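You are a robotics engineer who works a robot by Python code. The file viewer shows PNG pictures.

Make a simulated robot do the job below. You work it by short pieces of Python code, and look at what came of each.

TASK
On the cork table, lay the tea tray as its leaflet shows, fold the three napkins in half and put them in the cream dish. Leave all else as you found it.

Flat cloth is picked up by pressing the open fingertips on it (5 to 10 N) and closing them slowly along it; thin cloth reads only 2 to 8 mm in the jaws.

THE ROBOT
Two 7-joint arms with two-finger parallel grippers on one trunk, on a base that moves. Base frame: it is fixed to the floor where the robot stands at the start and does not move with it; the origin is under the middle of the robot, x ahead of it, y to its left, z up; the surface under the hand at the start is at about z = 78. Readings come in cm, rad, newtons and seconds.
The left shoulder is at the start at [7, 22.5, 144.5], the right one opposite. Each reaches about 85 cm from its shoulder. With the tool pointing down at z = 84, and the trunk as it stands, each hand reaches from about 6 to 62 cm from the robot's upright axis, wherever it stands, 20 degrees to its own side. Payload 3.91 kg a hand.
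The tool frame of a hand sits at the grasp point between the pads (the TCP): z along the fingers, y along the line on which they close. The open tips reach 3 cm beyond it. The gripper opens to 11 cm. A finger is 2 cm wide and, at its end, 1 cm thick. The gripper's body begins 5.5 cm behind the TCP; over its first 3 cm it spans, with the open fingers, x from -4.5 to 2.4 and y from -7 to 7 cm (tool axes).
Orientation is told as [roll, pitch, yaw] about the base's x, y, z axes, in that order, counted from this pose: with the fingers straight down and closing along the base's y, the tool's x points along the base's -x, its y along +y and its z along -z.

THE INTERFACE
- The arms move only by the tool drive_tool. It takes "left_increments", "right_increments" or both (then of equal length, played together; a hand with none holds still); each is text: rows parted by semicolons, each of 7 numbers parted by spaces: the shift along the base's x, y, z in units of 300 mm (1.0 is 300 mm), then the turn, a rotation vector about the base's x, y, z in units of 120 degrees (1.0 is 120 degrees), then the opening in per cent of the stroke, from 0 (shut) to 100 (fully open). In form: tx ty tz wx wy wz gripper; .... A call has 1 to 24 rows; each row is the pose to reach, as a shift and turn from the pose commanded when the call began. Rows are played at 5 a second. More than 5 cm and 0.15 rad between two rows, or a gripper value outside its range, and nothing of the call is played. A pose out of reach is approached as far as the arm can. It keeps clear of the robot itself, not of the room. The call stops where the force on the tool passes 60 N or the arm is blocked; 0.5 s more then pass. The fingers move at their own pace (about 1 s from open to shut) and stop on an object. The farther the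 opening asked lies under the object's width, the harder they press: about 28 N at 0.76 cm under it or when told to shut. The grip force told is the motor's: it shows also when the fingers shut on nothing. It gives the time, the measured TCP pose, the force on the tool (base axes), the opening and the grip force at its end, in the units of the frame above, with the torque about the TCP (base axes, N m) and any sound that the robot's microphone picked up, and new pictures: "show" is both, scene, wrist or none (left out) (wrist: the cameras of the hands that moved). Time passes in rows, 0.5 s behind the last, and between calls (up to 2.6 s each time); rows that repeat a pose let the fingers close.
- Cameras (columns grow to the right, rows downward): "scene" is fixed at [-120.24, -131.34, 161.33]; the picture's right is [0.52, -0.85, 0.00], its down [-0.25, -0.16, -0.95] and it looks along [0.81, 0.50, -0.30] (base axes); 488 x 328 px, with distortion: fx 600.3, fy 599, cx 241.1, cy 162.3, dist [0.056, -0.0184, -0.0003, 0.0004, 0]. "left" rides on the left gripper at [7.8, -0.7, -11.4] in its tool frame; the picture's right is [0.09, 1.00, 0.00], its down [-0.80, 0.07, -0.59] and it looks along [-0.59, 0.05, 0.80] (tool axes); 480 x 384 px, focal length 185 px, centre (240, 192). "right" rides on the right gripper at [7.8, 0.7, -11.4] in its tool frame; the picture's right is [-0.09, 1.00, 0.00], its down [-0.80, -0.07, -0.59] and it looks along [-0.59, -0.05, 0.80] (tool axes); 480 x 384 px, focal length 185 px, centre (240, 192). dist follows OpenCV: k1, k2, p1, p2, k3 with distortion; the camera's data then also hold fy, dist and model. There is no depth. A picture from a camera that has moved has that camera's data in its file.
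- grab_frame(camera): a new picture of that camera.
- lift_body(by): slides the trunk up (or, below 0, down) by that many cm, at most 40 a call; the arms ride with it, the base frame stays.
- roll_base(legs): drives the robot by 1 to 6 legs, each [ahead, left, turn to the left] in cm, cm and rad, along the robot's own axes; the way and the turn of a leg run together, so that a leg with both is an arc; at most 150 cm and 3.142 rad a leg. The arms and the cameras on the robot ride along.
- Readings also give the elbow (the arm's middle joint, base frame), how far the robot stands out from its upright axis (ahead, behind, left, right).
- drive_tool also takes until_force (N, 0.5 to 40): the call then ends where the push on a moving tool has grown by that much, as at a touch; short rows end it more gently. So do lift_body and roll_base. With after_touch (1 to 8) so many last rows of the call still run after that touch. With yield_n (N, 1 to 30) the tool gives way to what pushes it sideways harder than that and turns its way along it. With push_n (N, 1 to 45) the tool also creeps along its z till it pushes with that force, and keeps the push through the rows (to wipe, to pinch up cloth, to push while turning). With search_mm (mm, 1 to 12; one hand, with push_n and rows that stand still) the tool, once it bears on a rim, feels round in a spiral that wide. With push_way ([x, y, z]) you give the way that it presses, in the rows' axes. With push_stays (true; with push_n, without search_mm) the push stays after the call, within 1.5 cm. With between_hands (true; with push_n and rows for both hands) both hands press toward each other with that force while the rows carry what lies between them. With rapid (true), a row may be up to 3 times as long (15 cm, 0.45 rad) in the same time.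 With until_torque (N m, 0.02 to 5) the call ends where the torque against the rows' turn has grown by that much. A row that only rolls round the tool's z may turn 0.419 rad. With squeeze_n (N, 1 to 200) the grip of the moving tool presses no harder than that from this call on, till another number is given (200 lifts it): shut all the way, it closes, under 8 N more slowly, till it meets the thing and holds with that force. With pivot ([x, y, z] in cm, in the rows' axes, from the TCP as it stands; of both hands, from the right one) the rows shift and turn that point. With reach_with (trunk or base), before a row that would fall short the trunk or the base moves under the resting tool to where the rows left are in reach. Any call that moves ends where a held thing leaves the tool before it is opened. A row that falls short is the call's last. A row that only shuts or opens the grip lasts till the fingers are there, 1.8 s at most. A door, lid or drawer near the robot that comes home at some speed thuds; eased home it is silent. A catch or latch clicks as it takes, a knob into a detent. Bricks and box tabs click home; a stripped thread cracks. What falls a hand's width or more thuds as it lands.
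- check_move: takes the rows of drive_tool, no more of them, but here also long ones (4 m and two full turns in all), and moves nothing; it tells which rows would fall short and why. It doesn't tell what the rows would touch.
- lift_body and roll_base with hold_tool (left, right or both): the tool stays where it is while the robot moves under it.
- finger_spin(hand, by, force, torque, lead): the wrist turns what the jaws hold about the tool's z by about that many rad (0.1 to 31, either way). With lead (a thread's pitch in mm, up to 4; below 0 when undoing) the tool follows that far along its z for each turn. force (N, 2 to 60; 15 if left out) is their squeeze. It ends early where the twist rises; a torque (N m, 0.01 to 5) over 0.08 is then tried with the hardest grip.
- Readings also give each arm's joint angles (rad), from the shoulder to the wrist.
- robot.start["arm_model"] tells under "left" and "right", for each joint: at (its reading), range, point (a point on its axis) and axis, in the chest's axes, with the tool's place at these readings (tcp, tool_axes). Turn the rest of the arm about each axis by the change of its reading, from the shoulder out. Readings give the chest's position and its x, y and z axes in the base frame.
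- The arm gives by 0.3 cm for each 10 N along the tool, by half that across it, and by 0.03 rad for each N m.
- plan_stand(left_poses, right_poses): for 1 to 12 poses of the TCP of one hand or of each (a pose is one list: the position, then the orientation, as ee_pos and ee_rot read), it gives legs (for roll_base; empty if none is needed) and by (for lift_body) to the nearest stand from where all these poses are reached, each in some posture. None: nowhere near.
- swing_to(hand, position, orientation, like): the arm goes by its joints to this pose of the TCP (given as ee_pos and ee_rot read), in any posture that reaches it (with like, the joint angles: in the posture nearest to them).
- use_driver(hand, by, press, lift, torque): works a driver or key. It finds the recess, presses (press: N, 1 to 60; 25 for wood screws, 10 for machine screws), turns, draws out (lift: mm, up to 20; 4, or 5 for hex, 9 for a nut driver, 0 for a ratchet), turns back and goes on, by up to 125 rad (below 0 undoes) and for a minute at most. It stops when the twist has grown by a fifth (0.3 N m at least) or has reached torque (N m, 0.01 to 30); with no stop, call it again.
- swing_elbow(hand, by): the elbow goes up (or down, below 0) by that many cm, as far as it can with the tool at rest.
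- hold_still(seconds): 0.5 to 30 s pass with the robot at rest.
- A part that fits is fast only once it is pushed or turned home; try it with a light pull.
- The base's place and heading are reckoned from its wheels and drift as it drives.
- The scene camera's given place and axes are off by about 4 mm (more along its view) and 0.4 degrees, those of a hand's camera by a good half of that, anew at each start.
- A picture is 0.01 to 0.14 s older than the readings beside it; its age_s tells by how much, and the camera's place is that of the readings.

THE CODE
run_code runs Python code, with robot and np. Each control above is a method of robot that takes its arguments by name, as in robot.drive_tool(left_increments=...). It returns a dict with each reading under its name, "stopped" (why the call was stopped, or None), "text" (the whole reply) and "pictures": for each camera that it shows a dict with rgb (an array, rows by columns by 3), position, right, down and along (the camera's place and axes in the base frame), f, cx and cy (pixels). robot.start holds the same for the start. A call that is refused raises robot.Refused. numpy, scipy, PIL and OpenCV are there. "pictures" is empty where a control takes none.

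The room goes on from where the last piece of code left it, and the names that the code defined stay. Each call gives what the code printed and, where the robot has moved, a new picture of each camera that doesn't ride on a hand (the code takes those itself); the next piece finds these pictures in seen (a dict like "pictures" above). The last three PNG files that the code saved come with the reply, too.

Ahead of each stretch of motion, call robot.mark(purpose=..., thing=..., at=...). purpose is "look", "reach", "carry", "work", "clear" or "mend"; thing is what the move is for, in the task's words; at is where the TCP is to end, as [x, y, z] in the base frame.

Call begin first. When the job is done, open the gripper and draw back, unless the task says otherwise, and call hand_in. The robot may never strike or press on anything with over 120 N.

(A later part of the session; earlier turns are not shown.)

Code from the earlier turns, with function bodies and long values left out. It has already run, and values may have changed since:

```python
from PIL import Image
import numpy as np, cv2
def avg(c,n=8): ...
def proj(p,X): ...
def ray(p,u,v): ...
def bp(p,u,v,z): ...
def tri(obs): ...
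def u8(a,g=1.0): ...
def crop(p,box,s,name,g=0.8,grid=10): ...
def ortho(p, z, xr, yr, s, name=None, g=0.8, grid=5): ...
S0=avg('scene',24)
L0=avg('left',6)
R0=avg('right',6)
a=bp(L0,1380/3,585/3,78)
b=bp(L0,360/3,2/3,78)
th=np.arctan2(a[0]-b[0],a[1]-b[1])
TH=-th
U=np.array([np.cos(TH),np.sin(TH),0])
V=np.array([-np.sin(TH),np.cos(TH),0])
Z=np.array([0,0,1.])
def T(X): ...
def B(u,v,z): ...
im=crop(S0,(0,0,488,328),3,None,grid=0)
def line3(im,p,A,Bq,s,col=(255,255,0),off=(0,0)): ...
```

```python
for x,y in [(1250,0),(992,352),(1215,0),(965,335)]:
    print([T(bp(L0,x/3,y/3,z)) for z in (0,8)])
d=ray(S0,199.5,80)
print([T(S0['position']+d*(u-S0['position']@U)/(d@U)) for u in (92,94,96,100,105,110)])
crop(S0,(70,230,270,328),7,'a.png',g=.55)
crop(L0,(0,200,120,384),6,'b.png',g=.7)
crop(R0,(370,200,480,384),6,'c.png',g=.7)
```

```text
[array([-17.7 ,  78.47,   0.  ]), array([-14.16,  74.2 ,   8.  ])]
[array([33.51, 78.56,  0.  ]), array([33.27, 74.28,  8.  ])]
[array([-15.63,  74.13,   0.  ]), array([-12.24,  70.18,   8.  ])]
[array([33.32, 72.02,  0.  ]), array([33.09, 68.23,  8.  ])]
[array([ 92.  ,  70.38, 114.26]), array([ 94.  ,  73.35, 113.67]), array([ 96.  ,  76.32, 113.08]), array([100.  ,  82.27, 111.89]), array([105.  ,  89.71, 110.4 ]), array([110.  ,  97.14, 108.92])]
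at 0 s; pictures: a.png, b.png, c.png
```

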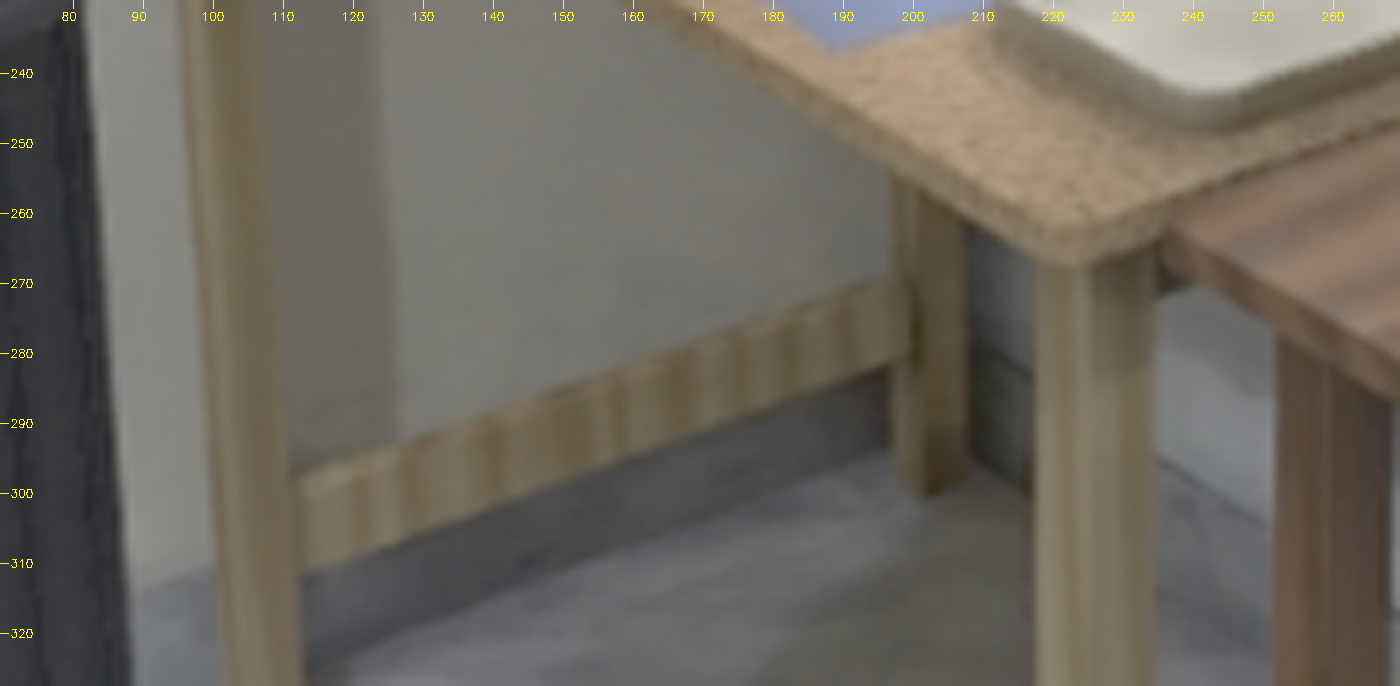

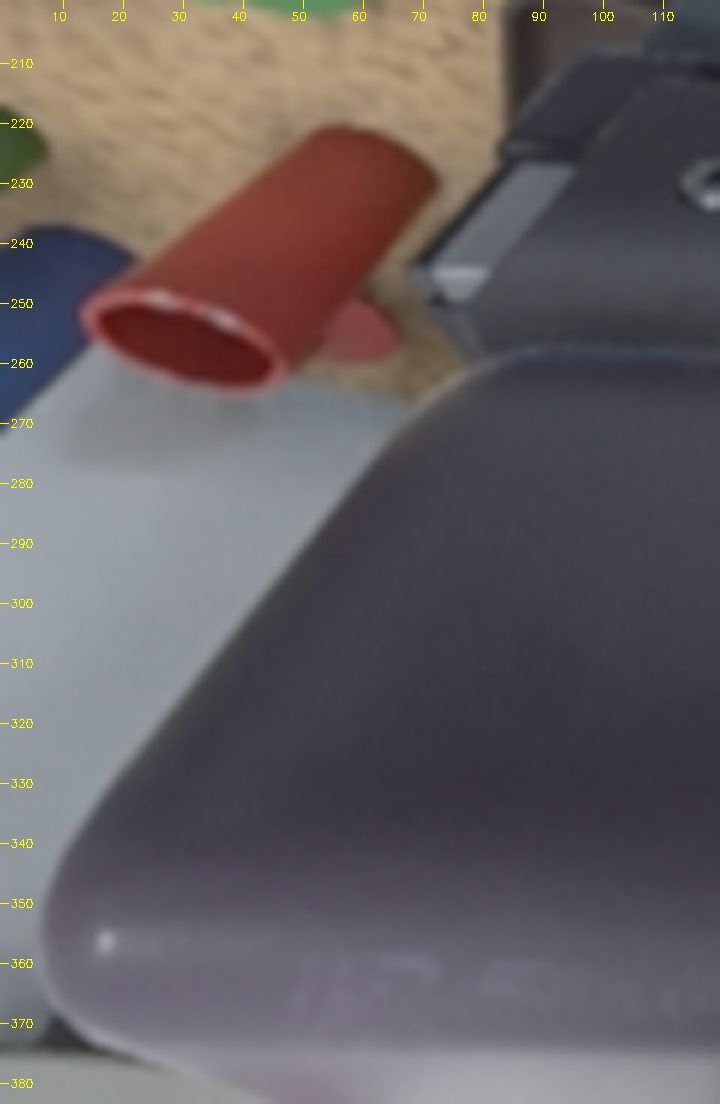

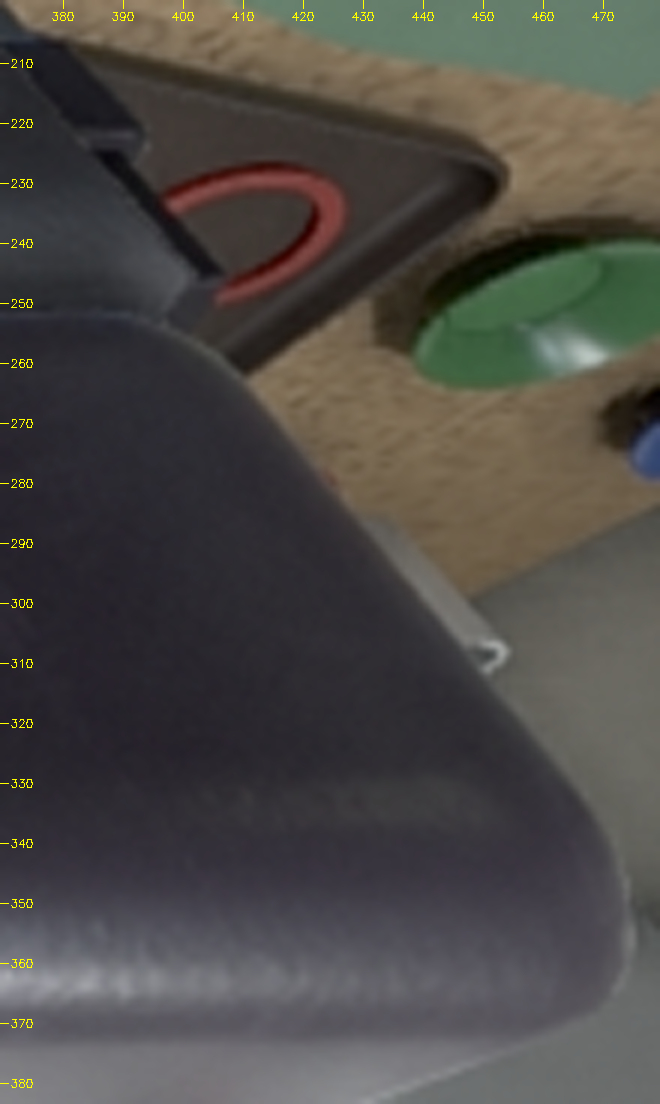

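```python
from scipy.spatial.transform import Rotation as Rot, Slerp
from scipy.optimize import least_squares
AM=robot.start['arm_model']
R00=np.diag([-1.,1,-1])
def fk(h,q):
    m=AM[h]; R=np.eye(3); t=np.zeros(3); pts=[]
    for i in range(7):
        ax=np.array(m['axis'][i]); ax/=np.linalg.norm(ax); p=np.array(m['point'][i])
        pts.append(R@p+t)
        Ri=Rot.from_rotvec(ax*(q[i]-m['at'][i])).as_matrix()
        t=t+R@(p-Ri@p); R=R@Ri
    return R@np.array(m['tcp'])+t, R@np.array(m['tool_axes']).T, np.array(pts)
def Rt(tilt,yaw,roll=0):  # table-frame attitude, degrees -> matrix in table frame
    return Rot.from_euler('xyz',[roll,-tilt,yaw],degrees=True).as_matrix()@R00
def ik(h,p,R,q0=None):
    m=AM[h]; lo,hi=np.array(m['range']).T
    q0=np.array(m['at']) if q0 is None else q0
    def f(q):
        P_,R_,_=fk(h,q)
        return np.r_[P_-p,20*Rot.from_matrix(R_@R.T).as_rotvec(),.15*(q-q0)]
    s=least_squares(f,np.clip(q0,lo+.02,hi-.02),bounds=(lo+.01,hi-.01))
    return s.x,np.linalg.norm(s.fun[:6])
d=ray(L0,5,375); print('shelf edge ray',[T(L0['position']+d*(u-L0['position']@U)/(d@U)) for u in (72,75,78)])
poses=[('left',(71.6,65.3,81.5),30,35),('left',(83.7,47.4,81.5),30,0),('left',(68,49,81.5),30,0),('left',(69.5,11.1,82),30,-30),('left',(88,63,84),45,20),('left',(80.2,22.6,85),45,-20),
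('right',(77.6,-3.5,84),35,0),('right',(89.8,-14.4,84),35,-10),('right',(69.6,33.6,86),35,30),('right',(86.7,-26.2,82),35,-20),('right',(76,-24,82),47,-60),('right',(79,22,90),47,20)]
for st in [(22,22,144.5),(22,22,132),(26,22,144.5),(26,22,134)]:
    print(st)
    for h,p,ti,ya in poses:
        q,e=ik(h,np.array(p)-st,Rt(ti,ya)); print('  ',h,p,round(e,2),q,fk(h,q)[2][3]+st)
```

```text
shelf edge ray [array([ 72.  ,   7.99, 103.18]), array([ 75.  ,   7.07, 102.81]), array([ 78.  ,   6.16, 102.45])]
(22, 22, 144.5)
   left (71.6, 65.3, 81.5) 0.0 [ 0.1   0.25  0.07  0.97  0.04 -0.64  0.54] [ 33.47  52.14 115.83]
   left (83.7, 47.4, 81.5) 0.01 [ 0.54  0.1  -0.16  0.44 -0.11 -0.44  0.21] [ 45.61  47.17 119.87]
   left (68, 49, 81.5) 0.0 [-0.13  0.21 -0.1   1.27 -0.13 -0.6   0.28] [ 26.9   50.7  115.13]
   left (69.5, 11.1, 82) 0.0 [ 0.29 -0.24 -0.74  0.7   0.12 -0.56  0.17] [ 38.32  36.19 117.34]
   left (88, 63, 84) 1.68 [ 0.72  0.23 -0.44  0.12  0.02 -0.09  0.7 ] [ 49.28  50.69 123.58]
   left (80.2, 22.6, 85) 0.0 [ 0.33 -0.08 -0.54  0.76  0.07 -0.31  0.18] [ 39.87  41.02 116.88]
   right (77.6, -3.5, 84) 0.0 [ 0.13 -0.05  0.19  1.06 -0.05 -0.58 -0.17] [ 34.46   0.84 115.09]
   right (89.8, -14.4, 84) 2.52 [ 0.77  0.15  0.31  0.12 -0.   -0.27 -0.18] [ 50.54  -5.64 124.69]
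   right (69.6, 33.6, 86) 0.0 [ 0.09 -0.33 -0.47  0.94  0.24 -0.55 -0.27] [ 33.02  10.28 116.8 ]
   right (86.7, -26.2, 82) 4.41 [ 0.72  0.28  0.51  0.12 -0.   -0.25 -0.26] [ 48.8   -9.66 124.31]
   right (76, -24, 82) 0.02 [ 0.52  0.16 -0.28  0.27  0.54 -0.4   0.96] [ 45.19  -4.76 119.87]
   right (79, 22, 90) 0.0 [ 0.11 -0.27 -0.17  1.09  0.07 -0.43 -0.3 ] [ 33.74   7.78 116.08]
(22, 22, 132)
   left (71.6, 65.3, 81.5) 0.0 [-0.05  0.19  0.23  1.49  0.03 -1.01  0.4 ] [ 29.26  50.69 102.59]
   left (83.7, 47.4, 81.5) 0.0 [ 0.28  0.12 -0.03  1.18 -0.17 -0.93  0.2 ] [ 38.74  47.96 103.92]
   left (68, 49, 81.5) 0.0 [-0.26  0.12  0.09  1.75 -0.25 -0.96  0.23] [ 22.96  48.29 102.72]
   left (69.5, 11.1, 82) 0.0 [ 0.19 -0.08 -0.81  1.3   0.12 -0.99  0.19] [ 35.66  40.75 103.05]
   left (88, 63, 84) 0.0 [ 0.36  0.29 -0.02  1.01 -0.02 -0.63  0.39] [ 40.73  53.06 105.85]
   left (80.2, 22.6, 85) 0.0 [ 0.19  0.02 -0.53  1.34  0.05 -0.73  0.17] [ 36.07  44.12 102.9 ]
   right (77.6, -3.5, 84) 0.0 [ 0.01 -0.06  0.15  1.55 -0.05 -0.95 -0.12] [ 31.06   1.2  102.13]
   right (89.8, -14.4, 84) 0.0 [ 0.51  0.09  0.25  0.9  -0.03 -0.81 -0.08] [ 44.9   -3.75 107.02]
   right (69.6, 33.6, 86) 0.0 [ 0.07 -0.16 -0.73  1.43  0.32 -0.96 -0.13] [ 32.32   5.77 102.86]
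   right (86.7, -26.2, 82) 0.0 [ 0.54  0.23  0.4   0.74 -0.06 -0.72 -0.06] [ 45.21  -7.97 108.17]
   right (76, -24, 82) 0.0 [ 0.21  0.11  0.04  1.15  0.78 -0.69  0.29] [ 36.81  -3.73 103.32]
   right (79, 22, 90) 0.0 [ 0.05 -0.17 -0.36  1.53  0.16 -0.8  -0.21] [ 31.96   5.45 102.75]
(26, 22, 144.5)
   left (71.6, 65.3, 81.5) 0.0 [-0.05  0.24  0.12  1.12  0.03 -0.65  0.53] [ 33.26  51.9  115.36]
   left (83.7, 47.4, 81.5) 0.0 [ 0.31  0.14 -0.16  0.78 -0.11 -0.55  0.24] [ 43.49  48.33 116.75]
   left (68, 49, 81.5) 0.0 [-0.25  0.23 -0.1   1.38 -0.11 -0.58  0.3 ] [ 27.24  51.28 115.7 ]
   left (69.5, 11.1, 82) 0.0 [ 0.17 -0.17 -0.82  0.88  0.17 -0.61  0.17] [ 38.98  38.05 115.88]
   left (88, 63, 84) 0.01 [ 0.47  0.26 -0.16  0.47  0.04 -0.21  0.47] [ 47.65  51.96 119.57]
   left (80.2, 22.6, 85) 0.0 [ 0.19 -0.03 -0.58  0.96  0.11 -0.37  0.18] [ 39.83  42.67 115.4 ]
   right (77.6, -3.5, 84) 0.0 [-0.01 -0.08  0.2   1.22 -0.07 -0.6  -0.17] [ 34.33   1.51 114.59]
   right (89.8, -14.4, 84) 0.02 [ 0.63  0.14  0.29  0.32 -0.03 -0.36 -0.14] [ 51.59  -5.19 121.75]
   right (69.6, 33.6, 86) 0.0 [-0.04 -0.3  -0.54  1.08  0.28 -0.56 -0.29] [ 33.37   9.35 116.12]
   right (86.7, -26.2, 82) 1.82 [ 0.69  0.29  0.65  0.12 -0.01 -0.25 -0.38] [ 51.91 -10.09 123.65]
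   right (76, -24, 82) 0.01 [ 0.29  0.06  0.17  0.66  0.61 -0.29  0.48] [ 43.14  -2.6  116.48]
   right (79, 22, 90) 0.0 [-0.03 -0.25 -0.22  1.24  0.09 -0.45 -0.31] [ 33.64   7.44 115.54]
(26, 22, 134)
   left (71.6, 65.3, 81.5) 0.0 [-0.16  0.17  0.26  1.55  0.01 -0.95  0.41] [ 29.76  50.06 104.59]
   left (83.7, 47.4, 81.5) 0.0 [ 0.14  0.13 -0.04  1.29 -0.17 -0.9   0.22] [ 38.92  48.38 104.87]
   left (68, 49, 81.5) 0.0 [-0.38  0.16  0.06  1.79 -0.23 -0.87  0.26] [ 23.46  49.38 105.77]
   left (69.5, 11.1, 82) 0.0 [ 0.12 -0.03 -0.89  1.35  0.2  -0.96  0.2 ] [ 37.48  42.11 104.46]
   left (88, 63, 84) 0.0 [ 0.22  0.29  0.01  1.13 -0.02 -0.61  0.4 ] [ 40.85  53.24 106.44]
   left (80.2, 22.6, 85) 0.0 [ 0.09  0.06 -0.58  1.42  0.11 -0.69  0.16] [ 37.05  45.39 104.3 ]
   right (77.6, -3.5, 84) 0.0 [-0.11 -0.09  0.17  1.62 -0.07 -0.9  -0.13] [ 31.36   1.9  104.1 ]
   right (89.8, -14.4, 84) 0.0 [ 0.36  0.07  0.29  1.05 -0.05 -0.82 -0.08] [ 45.07  -2.98 106.82]
   right (69.6, 33.6, 86) 0.0 [-0.03 -0.14 -0.78  1.48  0.4  -0.91 -0.18] [ 33.22   5.09 104.5 ]
   right (86.7, -26.2, 82) 0.0 [ 0.39  0.19  0.46  0.9  -0.09 -0.73 -0.06] [ 45.58  -6.94 107.74]
   right (76, -24, 82) 0.0 [ 0.09  0.06  0.12  1.24  0.75 -0.63  0.26] [ 37.38  -2.34 104.43]
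   right (79, 22, 90) 0.0 [-0.08 -0.16 -0.39  1.6   0.19 -0.75 -0.24] [ 32.19   4.99 104.47]
at 0 s; pictures: none, as the robot has not moved
```

```python
tgt=B(22,21,0)[:2]-np.array([0.23,-0.01]); t=TH-0.001
A=np.array([[np.sin(t)/t,-(1-np.cos(t))/t],[(1-np.cos(t))/t,np.sin(t)/t]])
leg=np.linalg.solve(A,tgt); print(tgt,leg,t)
robot.mark(purpose='reach',thing='tea tray and its pieces',at=[float(x) for x in B(65,30.4,96.8)])
r=robot.roll_base(legs=[[float(leg[0]),float(leg[1]),float(t)]]); print(r['text'])
x,y,h=r['robot x, y, heading']; print(T([x,y,0]),h,T(r['left_ee_pos']),T(r['right_ee_pos']))
```

```text
[27.75 11.94] [25.3  16.81] -0.35995316746526124
time_s: 2.8
left_ee_pos: [70.75, 5.86, 96.87]
left_ee_rot: [0.0, 0.002, -0.353]
left_wrist_force: [-1.0, 1.9, -1.8]
left_wrist_torque: [-0.11, -0.14, 0.14]
left_gripper_width: 11.0
left_grasp_force: 0.1
left_joint angles: [0.014, 0.002, -0.365, 1.656, 0.058, -1.667, 0.305]
left_elbow: [43.0, 29.3, 114.5]
right_ee_pos: [58.08, -32.68, 96.47]
right_ee_rot: [0.0, 0.002, -0.351]
right_wrist_force: [0.3, -1.2, 1.5]
right_wrist_torque: [0.28, 0.01, -0.13]
right_gripper_width: 11.0
right_grasp_force: 0.0
right_joint angles: [0.017, -0.009, 0.265, 1.642, -0.147, -1.656, -0.119]
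right_elbow: [27.8, -12.6, 114.5]
trunk travel left (down, up): [-94.0, 0.0]
robot x, y, heading: [26.78, 12.11, -0.351]
stands out: [49.0, 26.0, 28.0, 38.0]
chest position: [27.19, 11.78, 144.48]
chest axes: [[0.939, -0.3439, -0.0033], [0.3439, 0.939, 0.0005], [0.0029, -0.0016, 1.0]]
[20.82 20.75  0.  ] -0.351 [64.18 30.34 96.87] [ 65.86 -10.19  96.47]
at 3 s; pictures: scene
```

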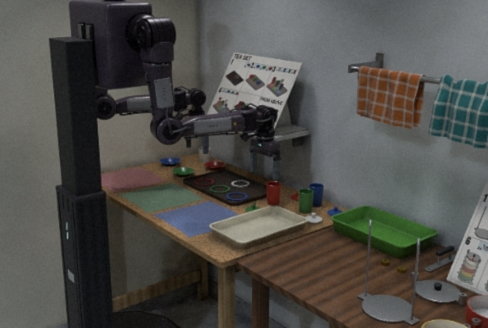

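```python
r=robot.lift_body(by=-12,hold_tool='both'); print(r['text'])
S1=avg('scene',16); L1=avg('left',8); R1=avg('right',8)
def orthoT(p,z,ur,vr,s,name=None,g=0.8,grid=5):
    q=dict(p)
    for k in ('position','right','down','along'): q[k]=T(p[k])
    return ortho(q,z,ur,vr,s,name,g,grid)
def show(p,name,s=3,g=.75):
    im=cv2.resize(u8(p['rgb'],g),None,fx=s,fy=s,interpolation=cv2.INTER_CUBIC); Image.fromarray(im).save(name)
show(L1,'a.png'); show(R1,'b.png'); crop(S1,(130,70,350,230),6,'c.png',g=.65)
```

```text
time_s: 3.4
left_ee_pos: [70.74, 5.85, 96.88]
left_ee_rot: [0.0, 0.002, -0.351]
left_wrist_force: [0.2, 1.8, -1.4]
left_wrist_torque: [-0.05, 0.05, 0.11]
left_gripper_width: 11.0
left_grasp_force: 0.0
left_joint angles: [0.016, 0.003, -0.368, 1.663, 0.073, -1.676, 0.295]
left_elbow: [43.0, 29.3, 114.2]
right_ee_pos: [58.06, -32.69, 96.51]
right_ee_rot: [0.0, 0.002, -0.351]
right_wrist_force: [-1.4, 0.2, -1.0]
right_wrist_torque: [0.07, -0.24, -0.09]
right_gripper_width: 11.0
right_grasp_force: 0.0
right_joint angles: [0.017, -0.009, 0.265, 1.651, -0.143, -1.667, -0.122]
right_elbow: [27.8, -12.6, 114.2]
right hand out of reach, approached as far as the arm can: row 1
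trunk travel left (down, up): [-93.5, 0.5]
robot x, y, heading: [26.78, 12.11, -0.351]
stands out: [49.0, 26.0, 28.0, 38.0]
chest position: [27.15, 11.78, 144.15]
chest axes: [[0.939, -0.3439, -0.003], [0.3439, 0.939, 0.0006], [0.0026, -0.0016, 1.0]]
at 3 s; pictures: scene, a.png, b.png, c.png
```

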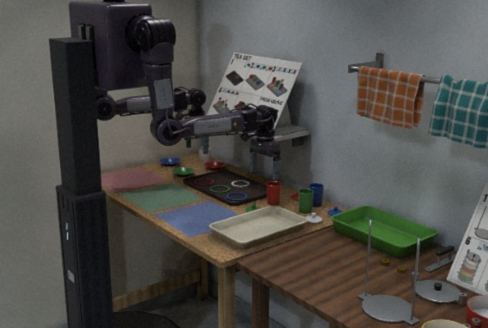

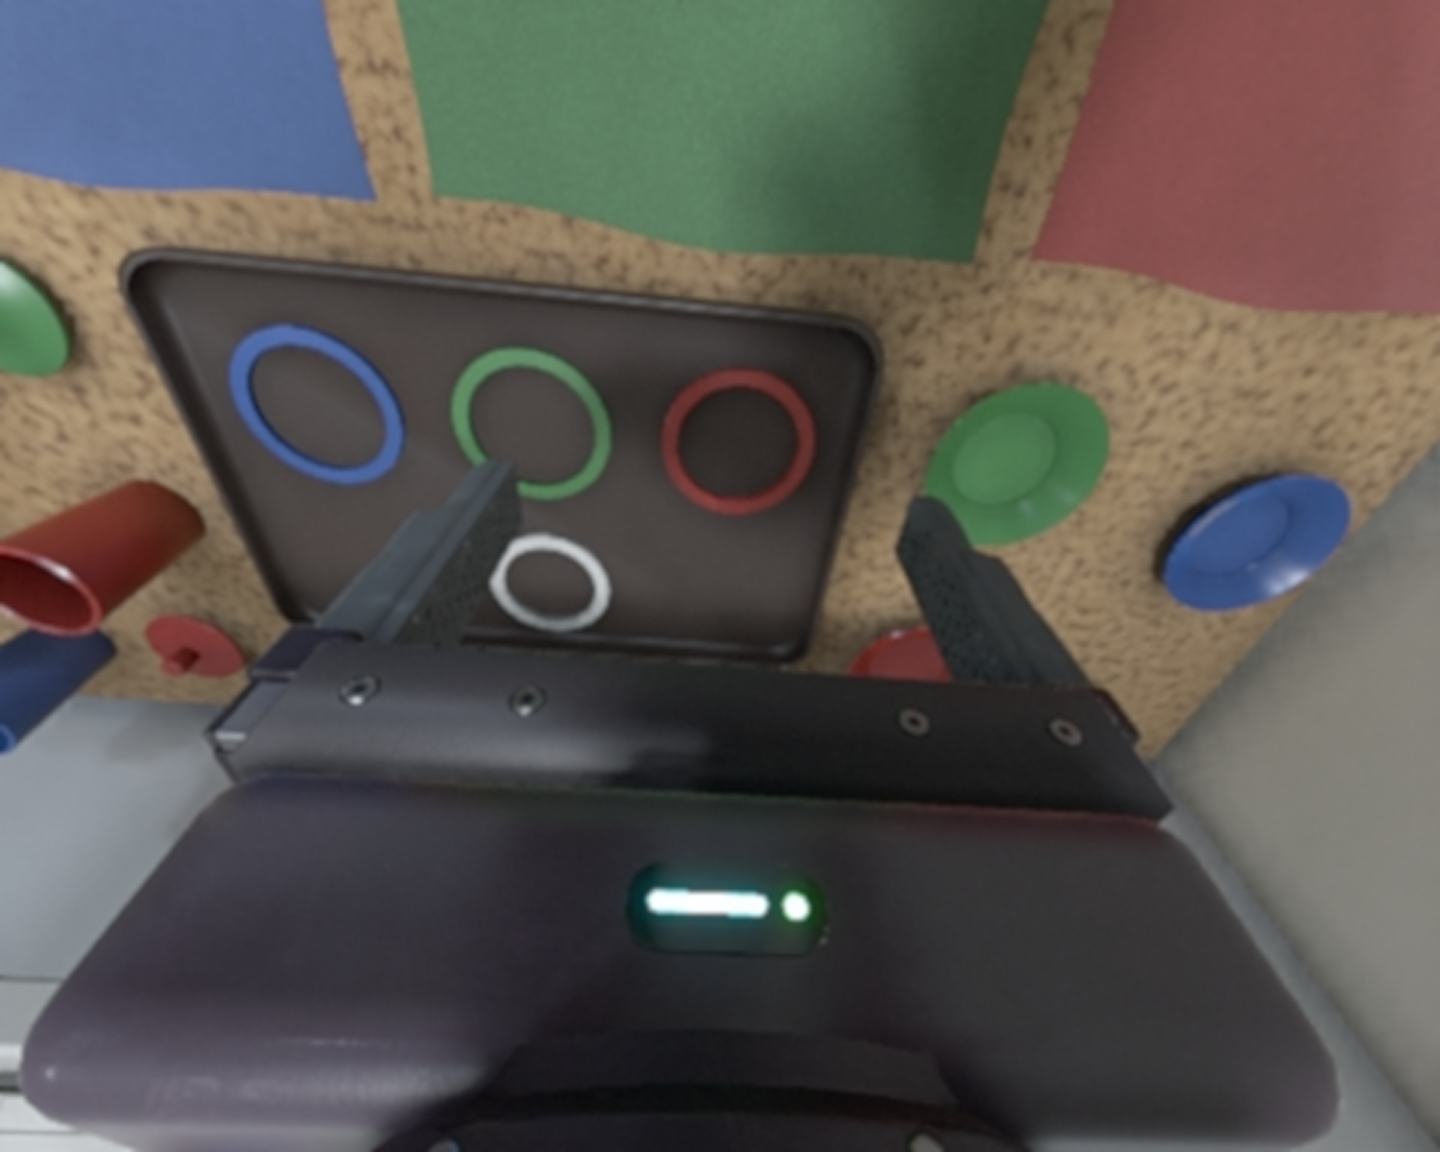

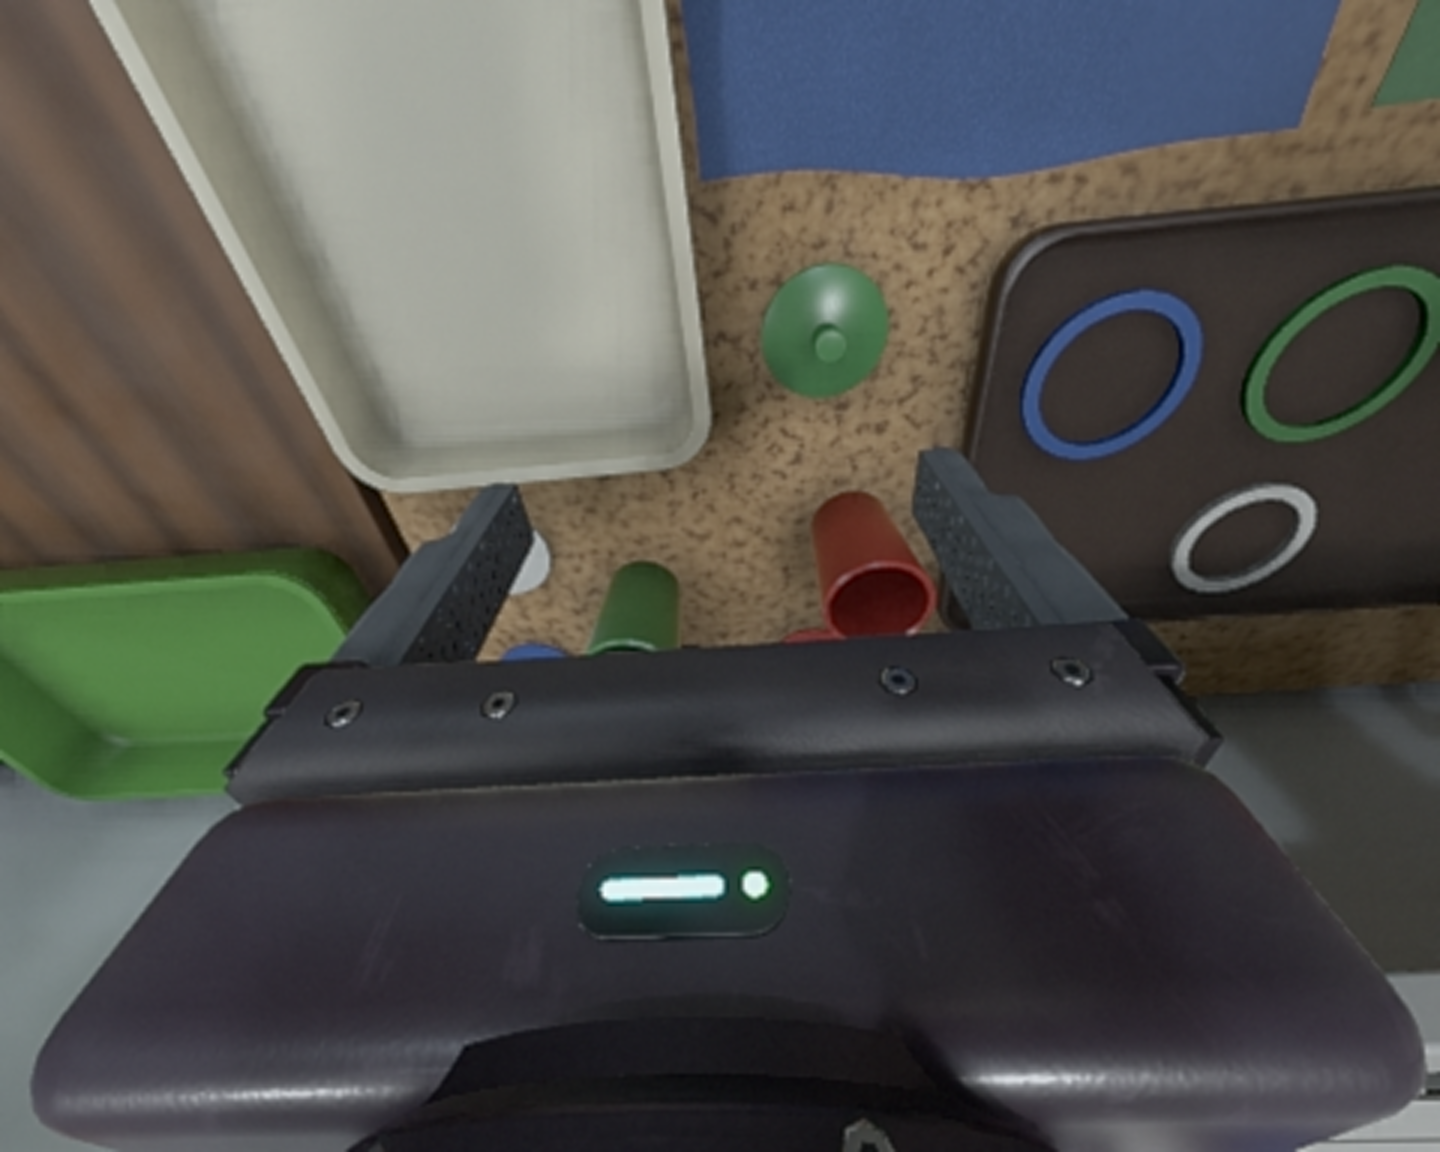

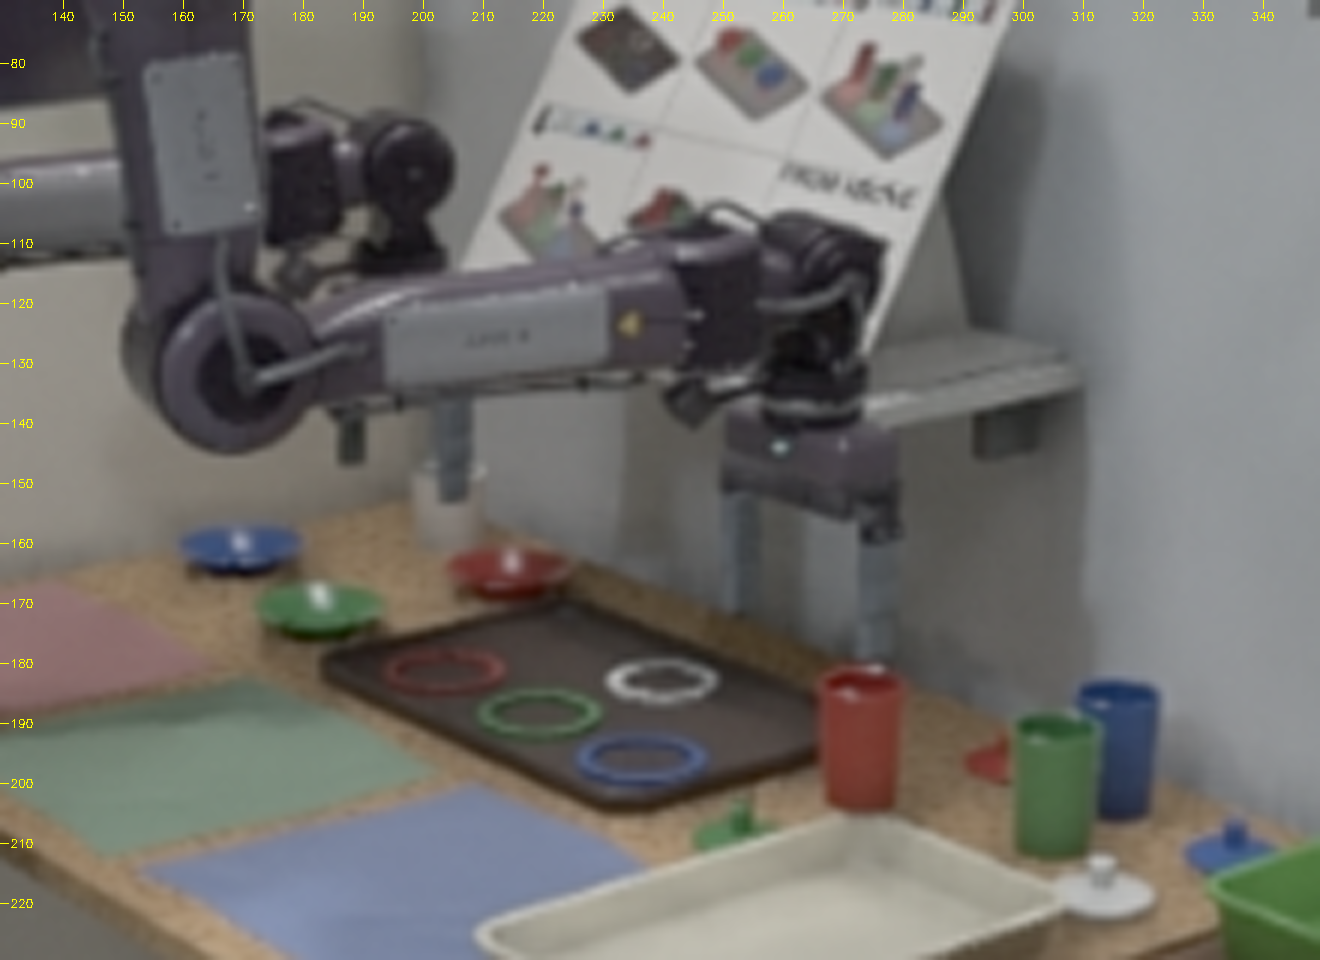

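```python
orthoT(L1,78.6,(52,100),(-12,76),15,'a.png')
orthoT(R1,78.6,(52,100),(-42,46),15,'b.png')
crop(S1,(235,105,295,185),14,'c.png',g=.55)
```

```text
at 3 s; pictures: a.png, b.png, c.png
```

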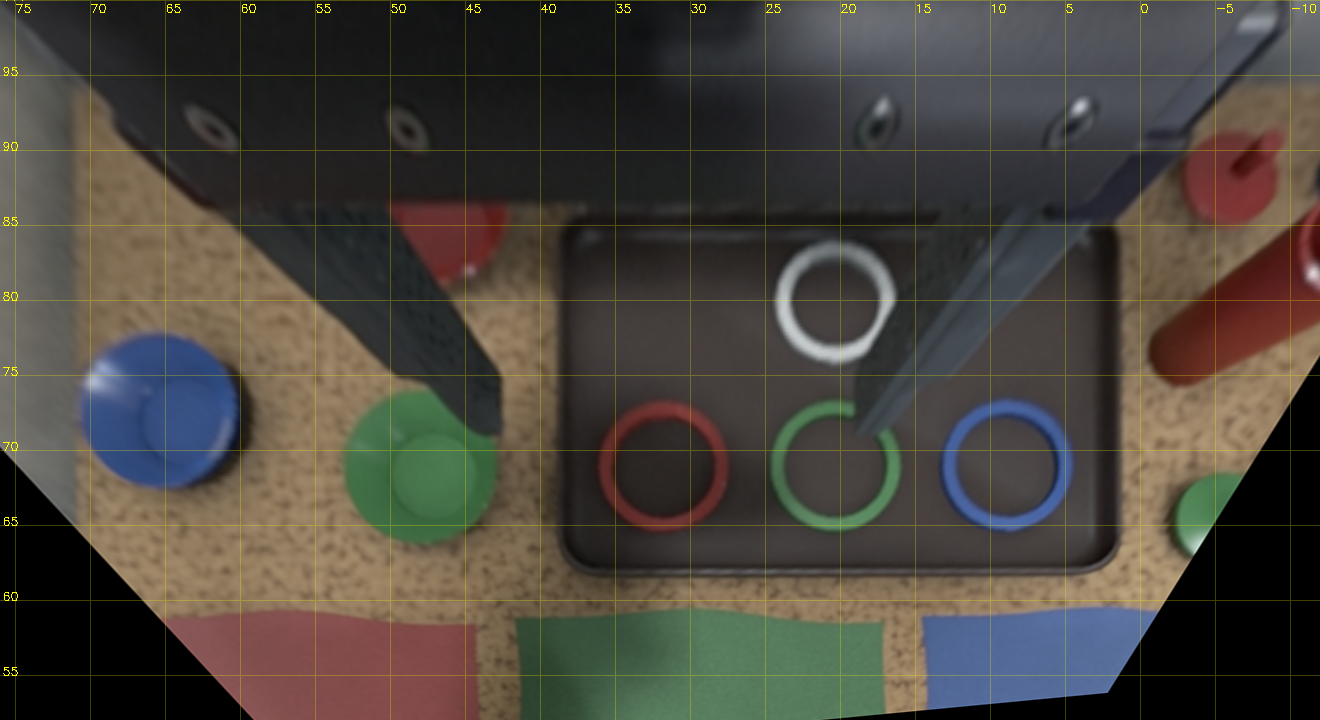

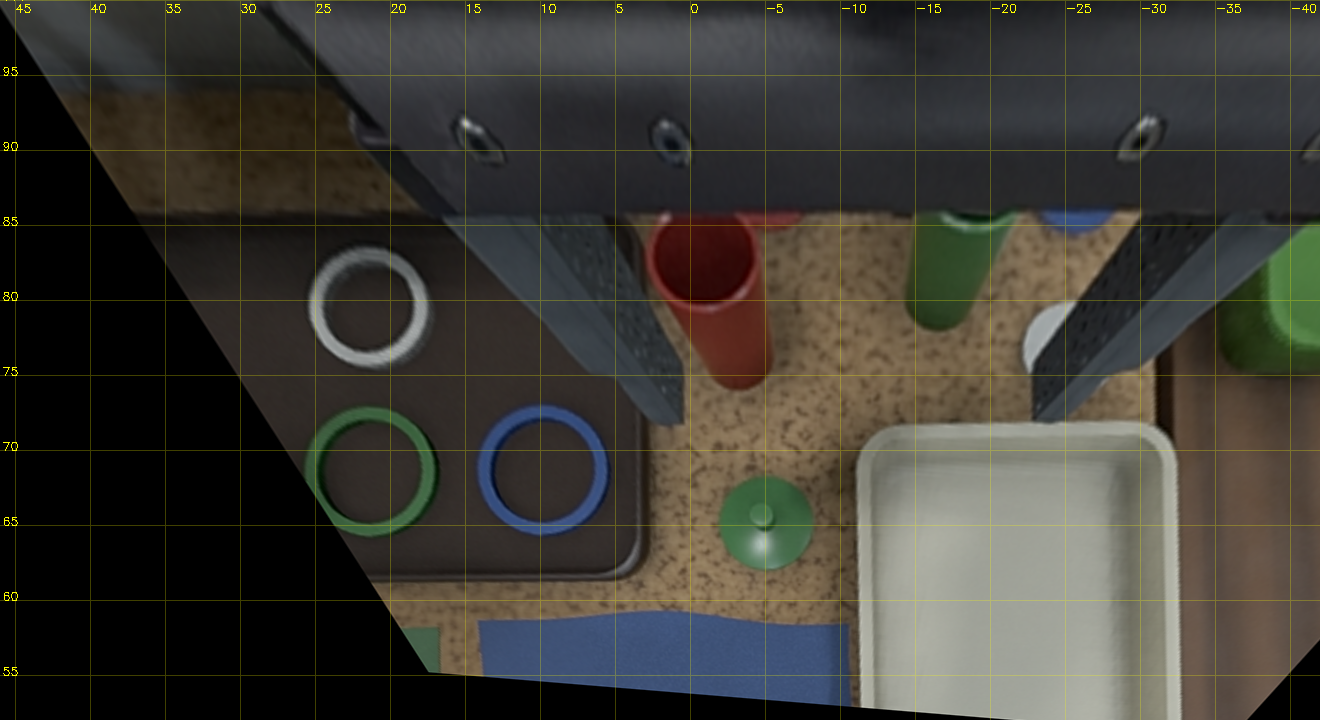

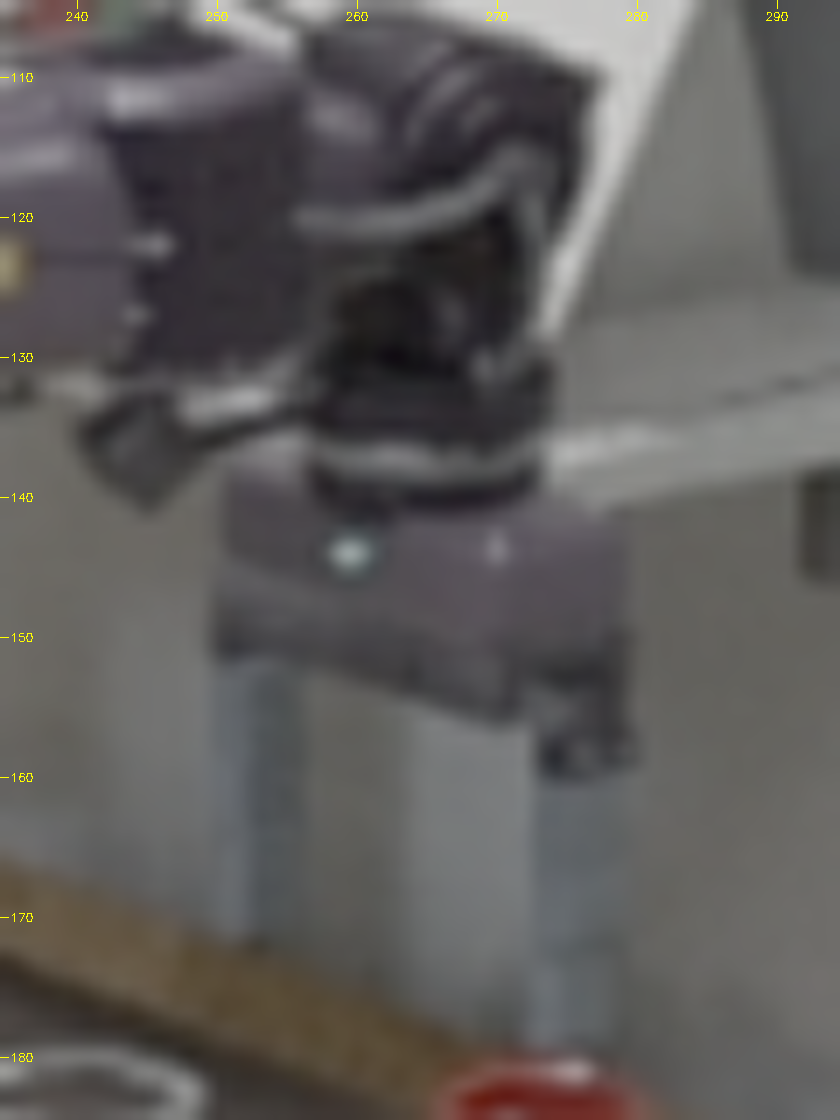

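```python
from scipy.ndimage import map_coordinates, gaussian_filter
def toT(p):
    q=dict(p)
    for k in ('position','right','down','along'): q[k]=T(np.array(p[k],float))
    return q
L1t,R1t,S1t,L0t,R0t=map(toT,(L1,R1,S1,L0,R0))
def circ(c,r,a): a=np.asarray(a); return np.stack([c[0]+r*np.cos(a),c[1]+r*np.sin(a),np.full(a.shape,c[2])],-1)
def edges(p,c,r,arc=(0,360),n=48,w=2.5,feat=None,sign=0,minmag=2):
    a=np.radians(np.linspace(arc[0],arc[1],n,endpoint=False))
    uv=proj(p,circ(c,r,a)); t=proj(p,circ(c,r,a+.01))-uv; t/=np.linalg.norm(t,axis=1)[:,None]
    nr=np.c_[t[:,1],-t[:,0]]; o=proj(p,circ(c,r+.1,a))-uv; nr*=np.sign((nr*o).sum(1))[:,None]
    s=np.arange(-w-1,w+1.01,.25); pts=uv[:,None]+s[None,:,None]*nr[:,None]
    img=p['rgb'].astype(float); img=img if feat is None else feat(img)[...,None]
    prof=np.stack([map_coordinates(img[...,k],[pts[...,1],pts[...,0]],order=3,mode='nearest') for k in range(img.shape[2])],-1)
    g=prof[:,4:]-prof[:,:-4]; ss=s[2:-2]
    m=np.linalg.norm(g,axis=2) if sign==0 else sign*g.sum(2)
    out=[]
    H,W=img.shape[:2]
    for i in range(n):
        k=np.argmax(m[i])
        if 0<k<len(ss)-1 and m[i,k]>minmag and 2<uv[i,0]<W-3 and 2<uv[i,1]<H-3:
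            d=(m[i,k-1]-m[i,k+1])/(2*(m[i,k-1]-2*m[i,k]+m[i,k+1])+1e-9)
            out.append(uv[i]+(ss[k]+.25*d)*nr[i])
    return np.array(out).reshape(-1,2)
def rays(p,e):
    if 'dist' in p: return np.array([ray(p,*q) for q in e])
    return p['along']+((e[:,0]-p['cx'])/p['f'])[:,None]*p['right']+((e[:,1]-p['cy'])/p['f'])[:,None]*p['down']
def cres(p,e,c,r):
    d=rays(p,e); X=p['position']+d*((c[2]-p['position'][2])/d[:,2])[:,None]
    a=np.arctan2(X[:,1]-c[1],X[:,0]-c[0]); uv=proj(p,circ(c,r,a)); t=proj(p,circ(c,r,a+.01))-uv; t/=np.linalg.norm(t,axis=1)[:,None]
    return (e-uv)[:,0]*t[:,1]-(e-uv)[:,1]*t[:,0]
def fitc(views,c,r,fixz=False,fixr=False,ws=(3,2,1.5),**kw):
    c=np.array(c,float); z0,r0=c[2],r
    for w in ws:
        E=[np.vstack([edges(p,c,r,arc,w=w,**kw) for arc in (arcs if isinstance(arcs,list) else [arcs])]) for p,arcs in views]
        f=lambda x: np.r_[np.concatenate([cres(p,e,x[:3],x[3]) for (p,_),e in zip(views,E)])]
        free=[0,1]+([] if fixz else [2])+([] if fixr else [3]); x0=np.r_[c,r]
        def ff(y): x=x0.copy(); x[free]=y; return f(x)
        s=least_squares(ff,x0[free],loss='cauchy',f_scale=.3); x0[free]=s.x; c,r=x0[:3],x0[3]
    return c,r,float(np.median(abs(s.fun))),E
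def ov(p,items,box,s,name,g=.7,pts=None):
    im=crop(p,box,s,None,g=g,grid=10 if s>=5 else 20); off=np.array(box[:2])
    for c,r in items:
        q=(proj(p,circ(c,r,np.linspace(0,2*np.pi,60)))-off+.5)*s
        for x,y in q: cv2.circle(im,(int(x),int(y)),1,(255,255,0),-1)
    if pts is not None:
        for x,y in (np.array(pts)-off+.5)*s: cv2.circle(im,(int(x),int(y)),2,(255,0,255),-1)
    if name: Image.fromarray(im).save(name)
    return im
val=lambda im: im.max(2)
F=(0,360)
for nm,c,ro,ri in [('blue',(68.6,9.4,79.4),4.2,3.3),('green',(68.6,20.6,79.4),4.2,3.3),('white',(79.2,20.6,79.4),3.9,3.05)]:
    for rr,sg in((ro,-1),(ri,1)):
        c_,r_,e,_=fitc([(L1t,F),(R1t,F)],c,rr,feat=val,sign=sg,ws=(2,1.5,1.5)); print(nm,c_,round(r_,2),round(e,2))
for rr,sg in((4.2,-1),(3.3,1)):
    c_,r_,e,_=fitc([(L1t,F)],(68.6,31.7,79.4),rr,fixz=True,feat=val,sign=sg); print('red',c_,round(r_,2),round(e,2))
gs=fitc([(L1t,(30,270)),(R0t,(200,420))],(68.2,46.8,80.3),4.8); print('gs',gs[:3])
bs=fitc([(L1t,F)],(71.8,63.3,80.3),4.8,fixz=True); print('bs',bs[:3])
rc=fitc([(L1t,F),(R1t,F)],(76.3,-3.3,86.5),2.7,ws=(4,3,2)); print('rc',rc[:3])
gl=fitc([(L1t,(0,180)),(R1t,F)],(65.1,-5.2,79),3.05); print('gl',gl[:3])
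its=[gs[:2],bs[:2],rc[:2],gl[:2]]
ov(L1t,its,(0,70,480,260),3,'a.png'); ov(R1t,its,(150,70,480,240),4,'b.png'); ov(S1t,its,(150,140,350,230),7,'c.png')
```

```text
blue [68.67  9.39 79.35] 4.18 0.28
blue [68.69  9.36 79.31] 3.37 0.14
green [68.65 20.55 79.33] 4.18 0.13
green [68.61 20.58 79.39] 3.37 0.16
white [78.99 20.55 79.47] 3.8 0.22
white [79.01 20.59 79.43] 2.98 0.27
red [68.59 31.72 79.4 ] 4.18 0.06
red [68.57 31.71 79.4 ] 3.35 0.09
gs (array([68.21, 46.8 , 80.45]), np.float64(4.880261401297972), 0.1741263311597982)
bs (array([71.74, 63.37, 80.3 ]), np.float64(4.84556245819159), 0.18532621171806787)
rc (array([76.55, -3.16, 86.24]), np.float64(2.4772144765754236), 0.17171046177230984)
gl (array([65.17, -5.09, 79.07]), np.float64(3.144815943285864), 0.27272204371490116)
at 3 s; pictures: a.png, b.png, c.png
```

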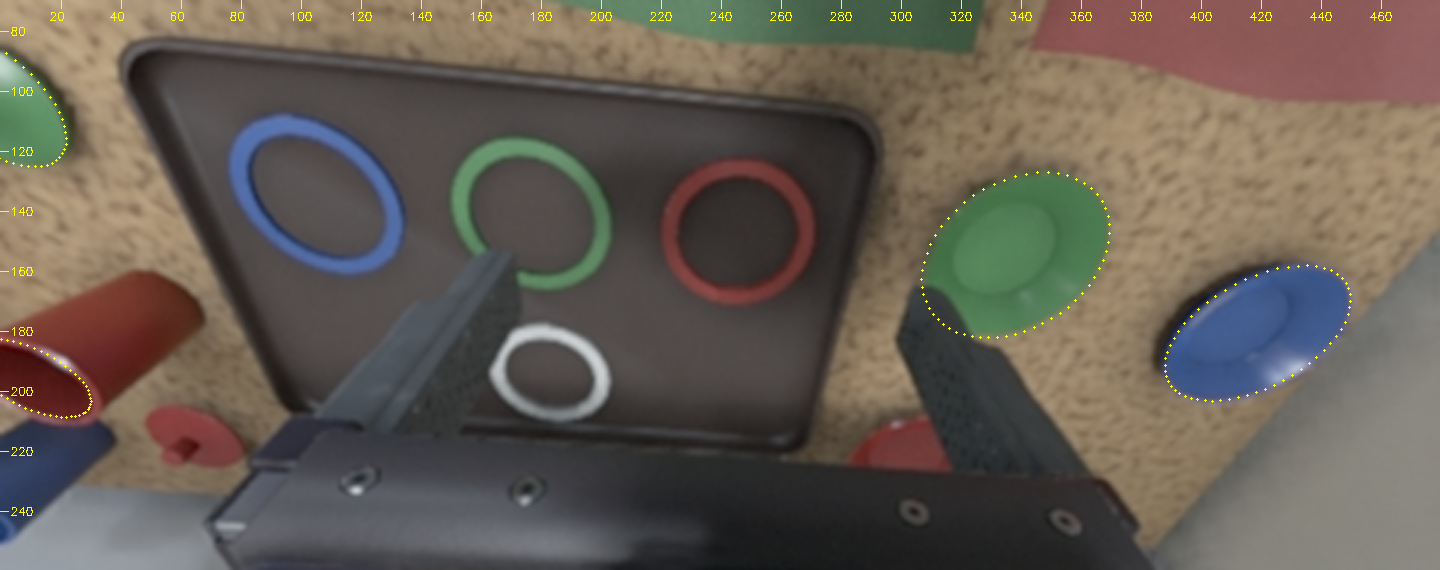

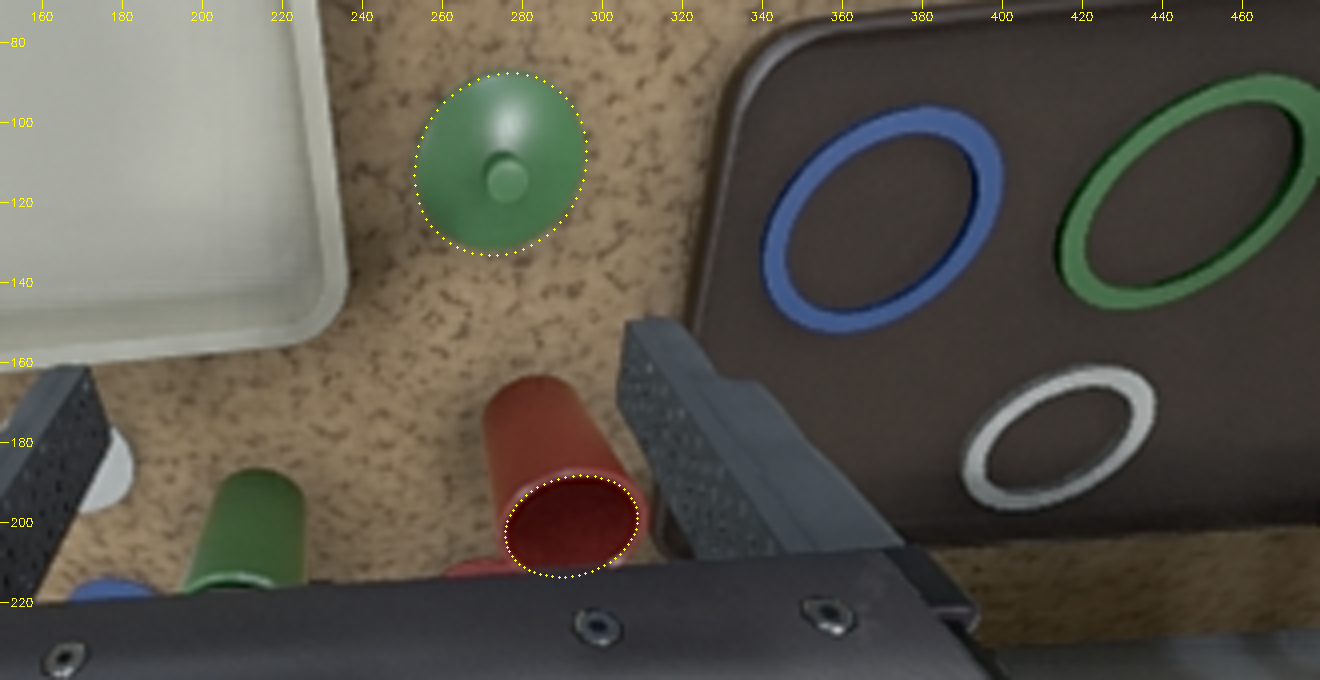

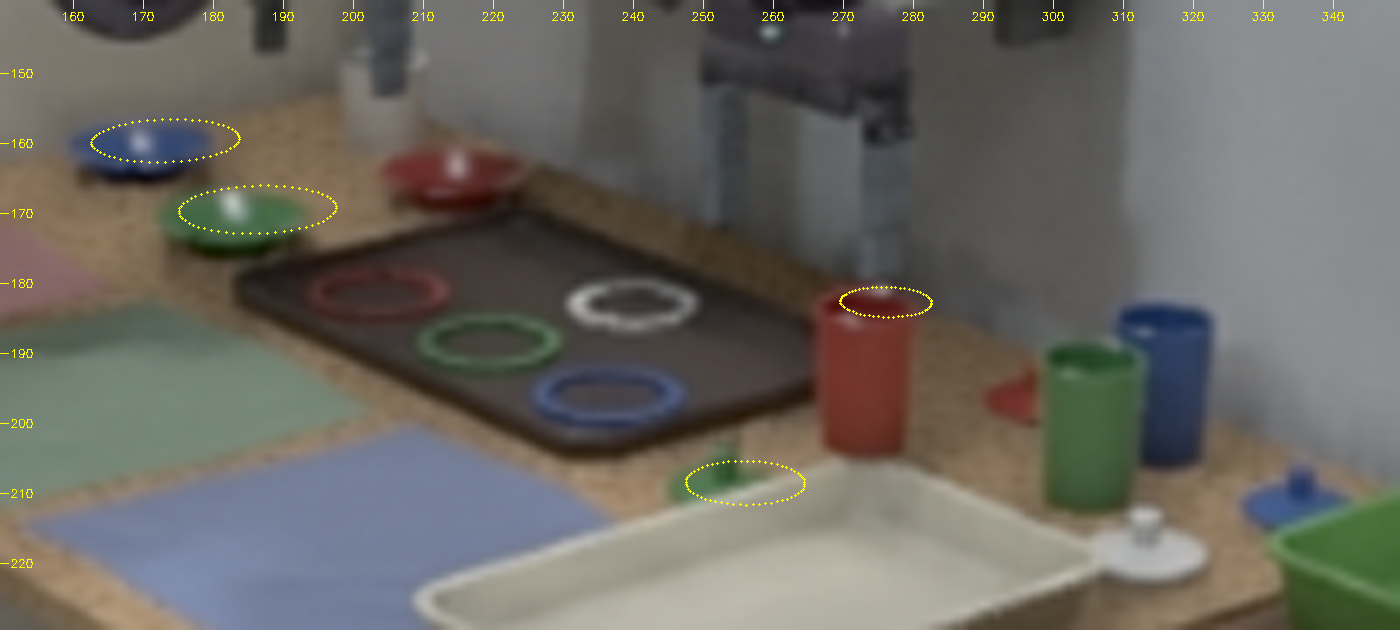

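```python
def pose(r,h):
    return T(np.array(r[h+'_ee_pos'],float)), np.array([U,V,Z])@Rot.from_euler('xyz',r[h+'_ee_rot']).as_matrix()@R00
st=robot.grab_frame(camera='left'); print(st.keys())
def toolcam(p,P_,R_):
    q=dict(p); q['position']=R_.T@(p['position']-P_)
    for k in ('right','down','along'): q[k]=R_.T@p[k]
    return q
ims=[]
for h,p in (('left',L1t),('right',R1t)):
    q=toolcam(p,*pose(r,h)); print(h,q['position'],q['right'],q['down'],q['along'])
    pts=[(x,y,z) for x in (-1,1) for y in (-5.5,5.5) for z in (3,0,-3,-5.5)]+[(1,6.5,3),(1,-6.5,3)]
    ims.append(ov(q,[],(100,140,380,240),5,None,g=.5,pts=proj(q,np.array(pts))))
Image.fromarray(np.vstack(ims)).save('a.png')
```

```text
dict_keys(['stopped', 'text', 'taken', 'pictures'])
left [  7.85  -0.62 -11.37] [ 0.09  1.   -0.  ] [-0.8   0.07 -0.59] [-0.59  0.05  0.8 ]
right [  7.76   0.66 -11.49] [-0.09  1.    0.  ] [-0.8  -0.07 -0.59] [-0.59 -0.05  0.8 ]
at 3 s; pictures: a.png
```

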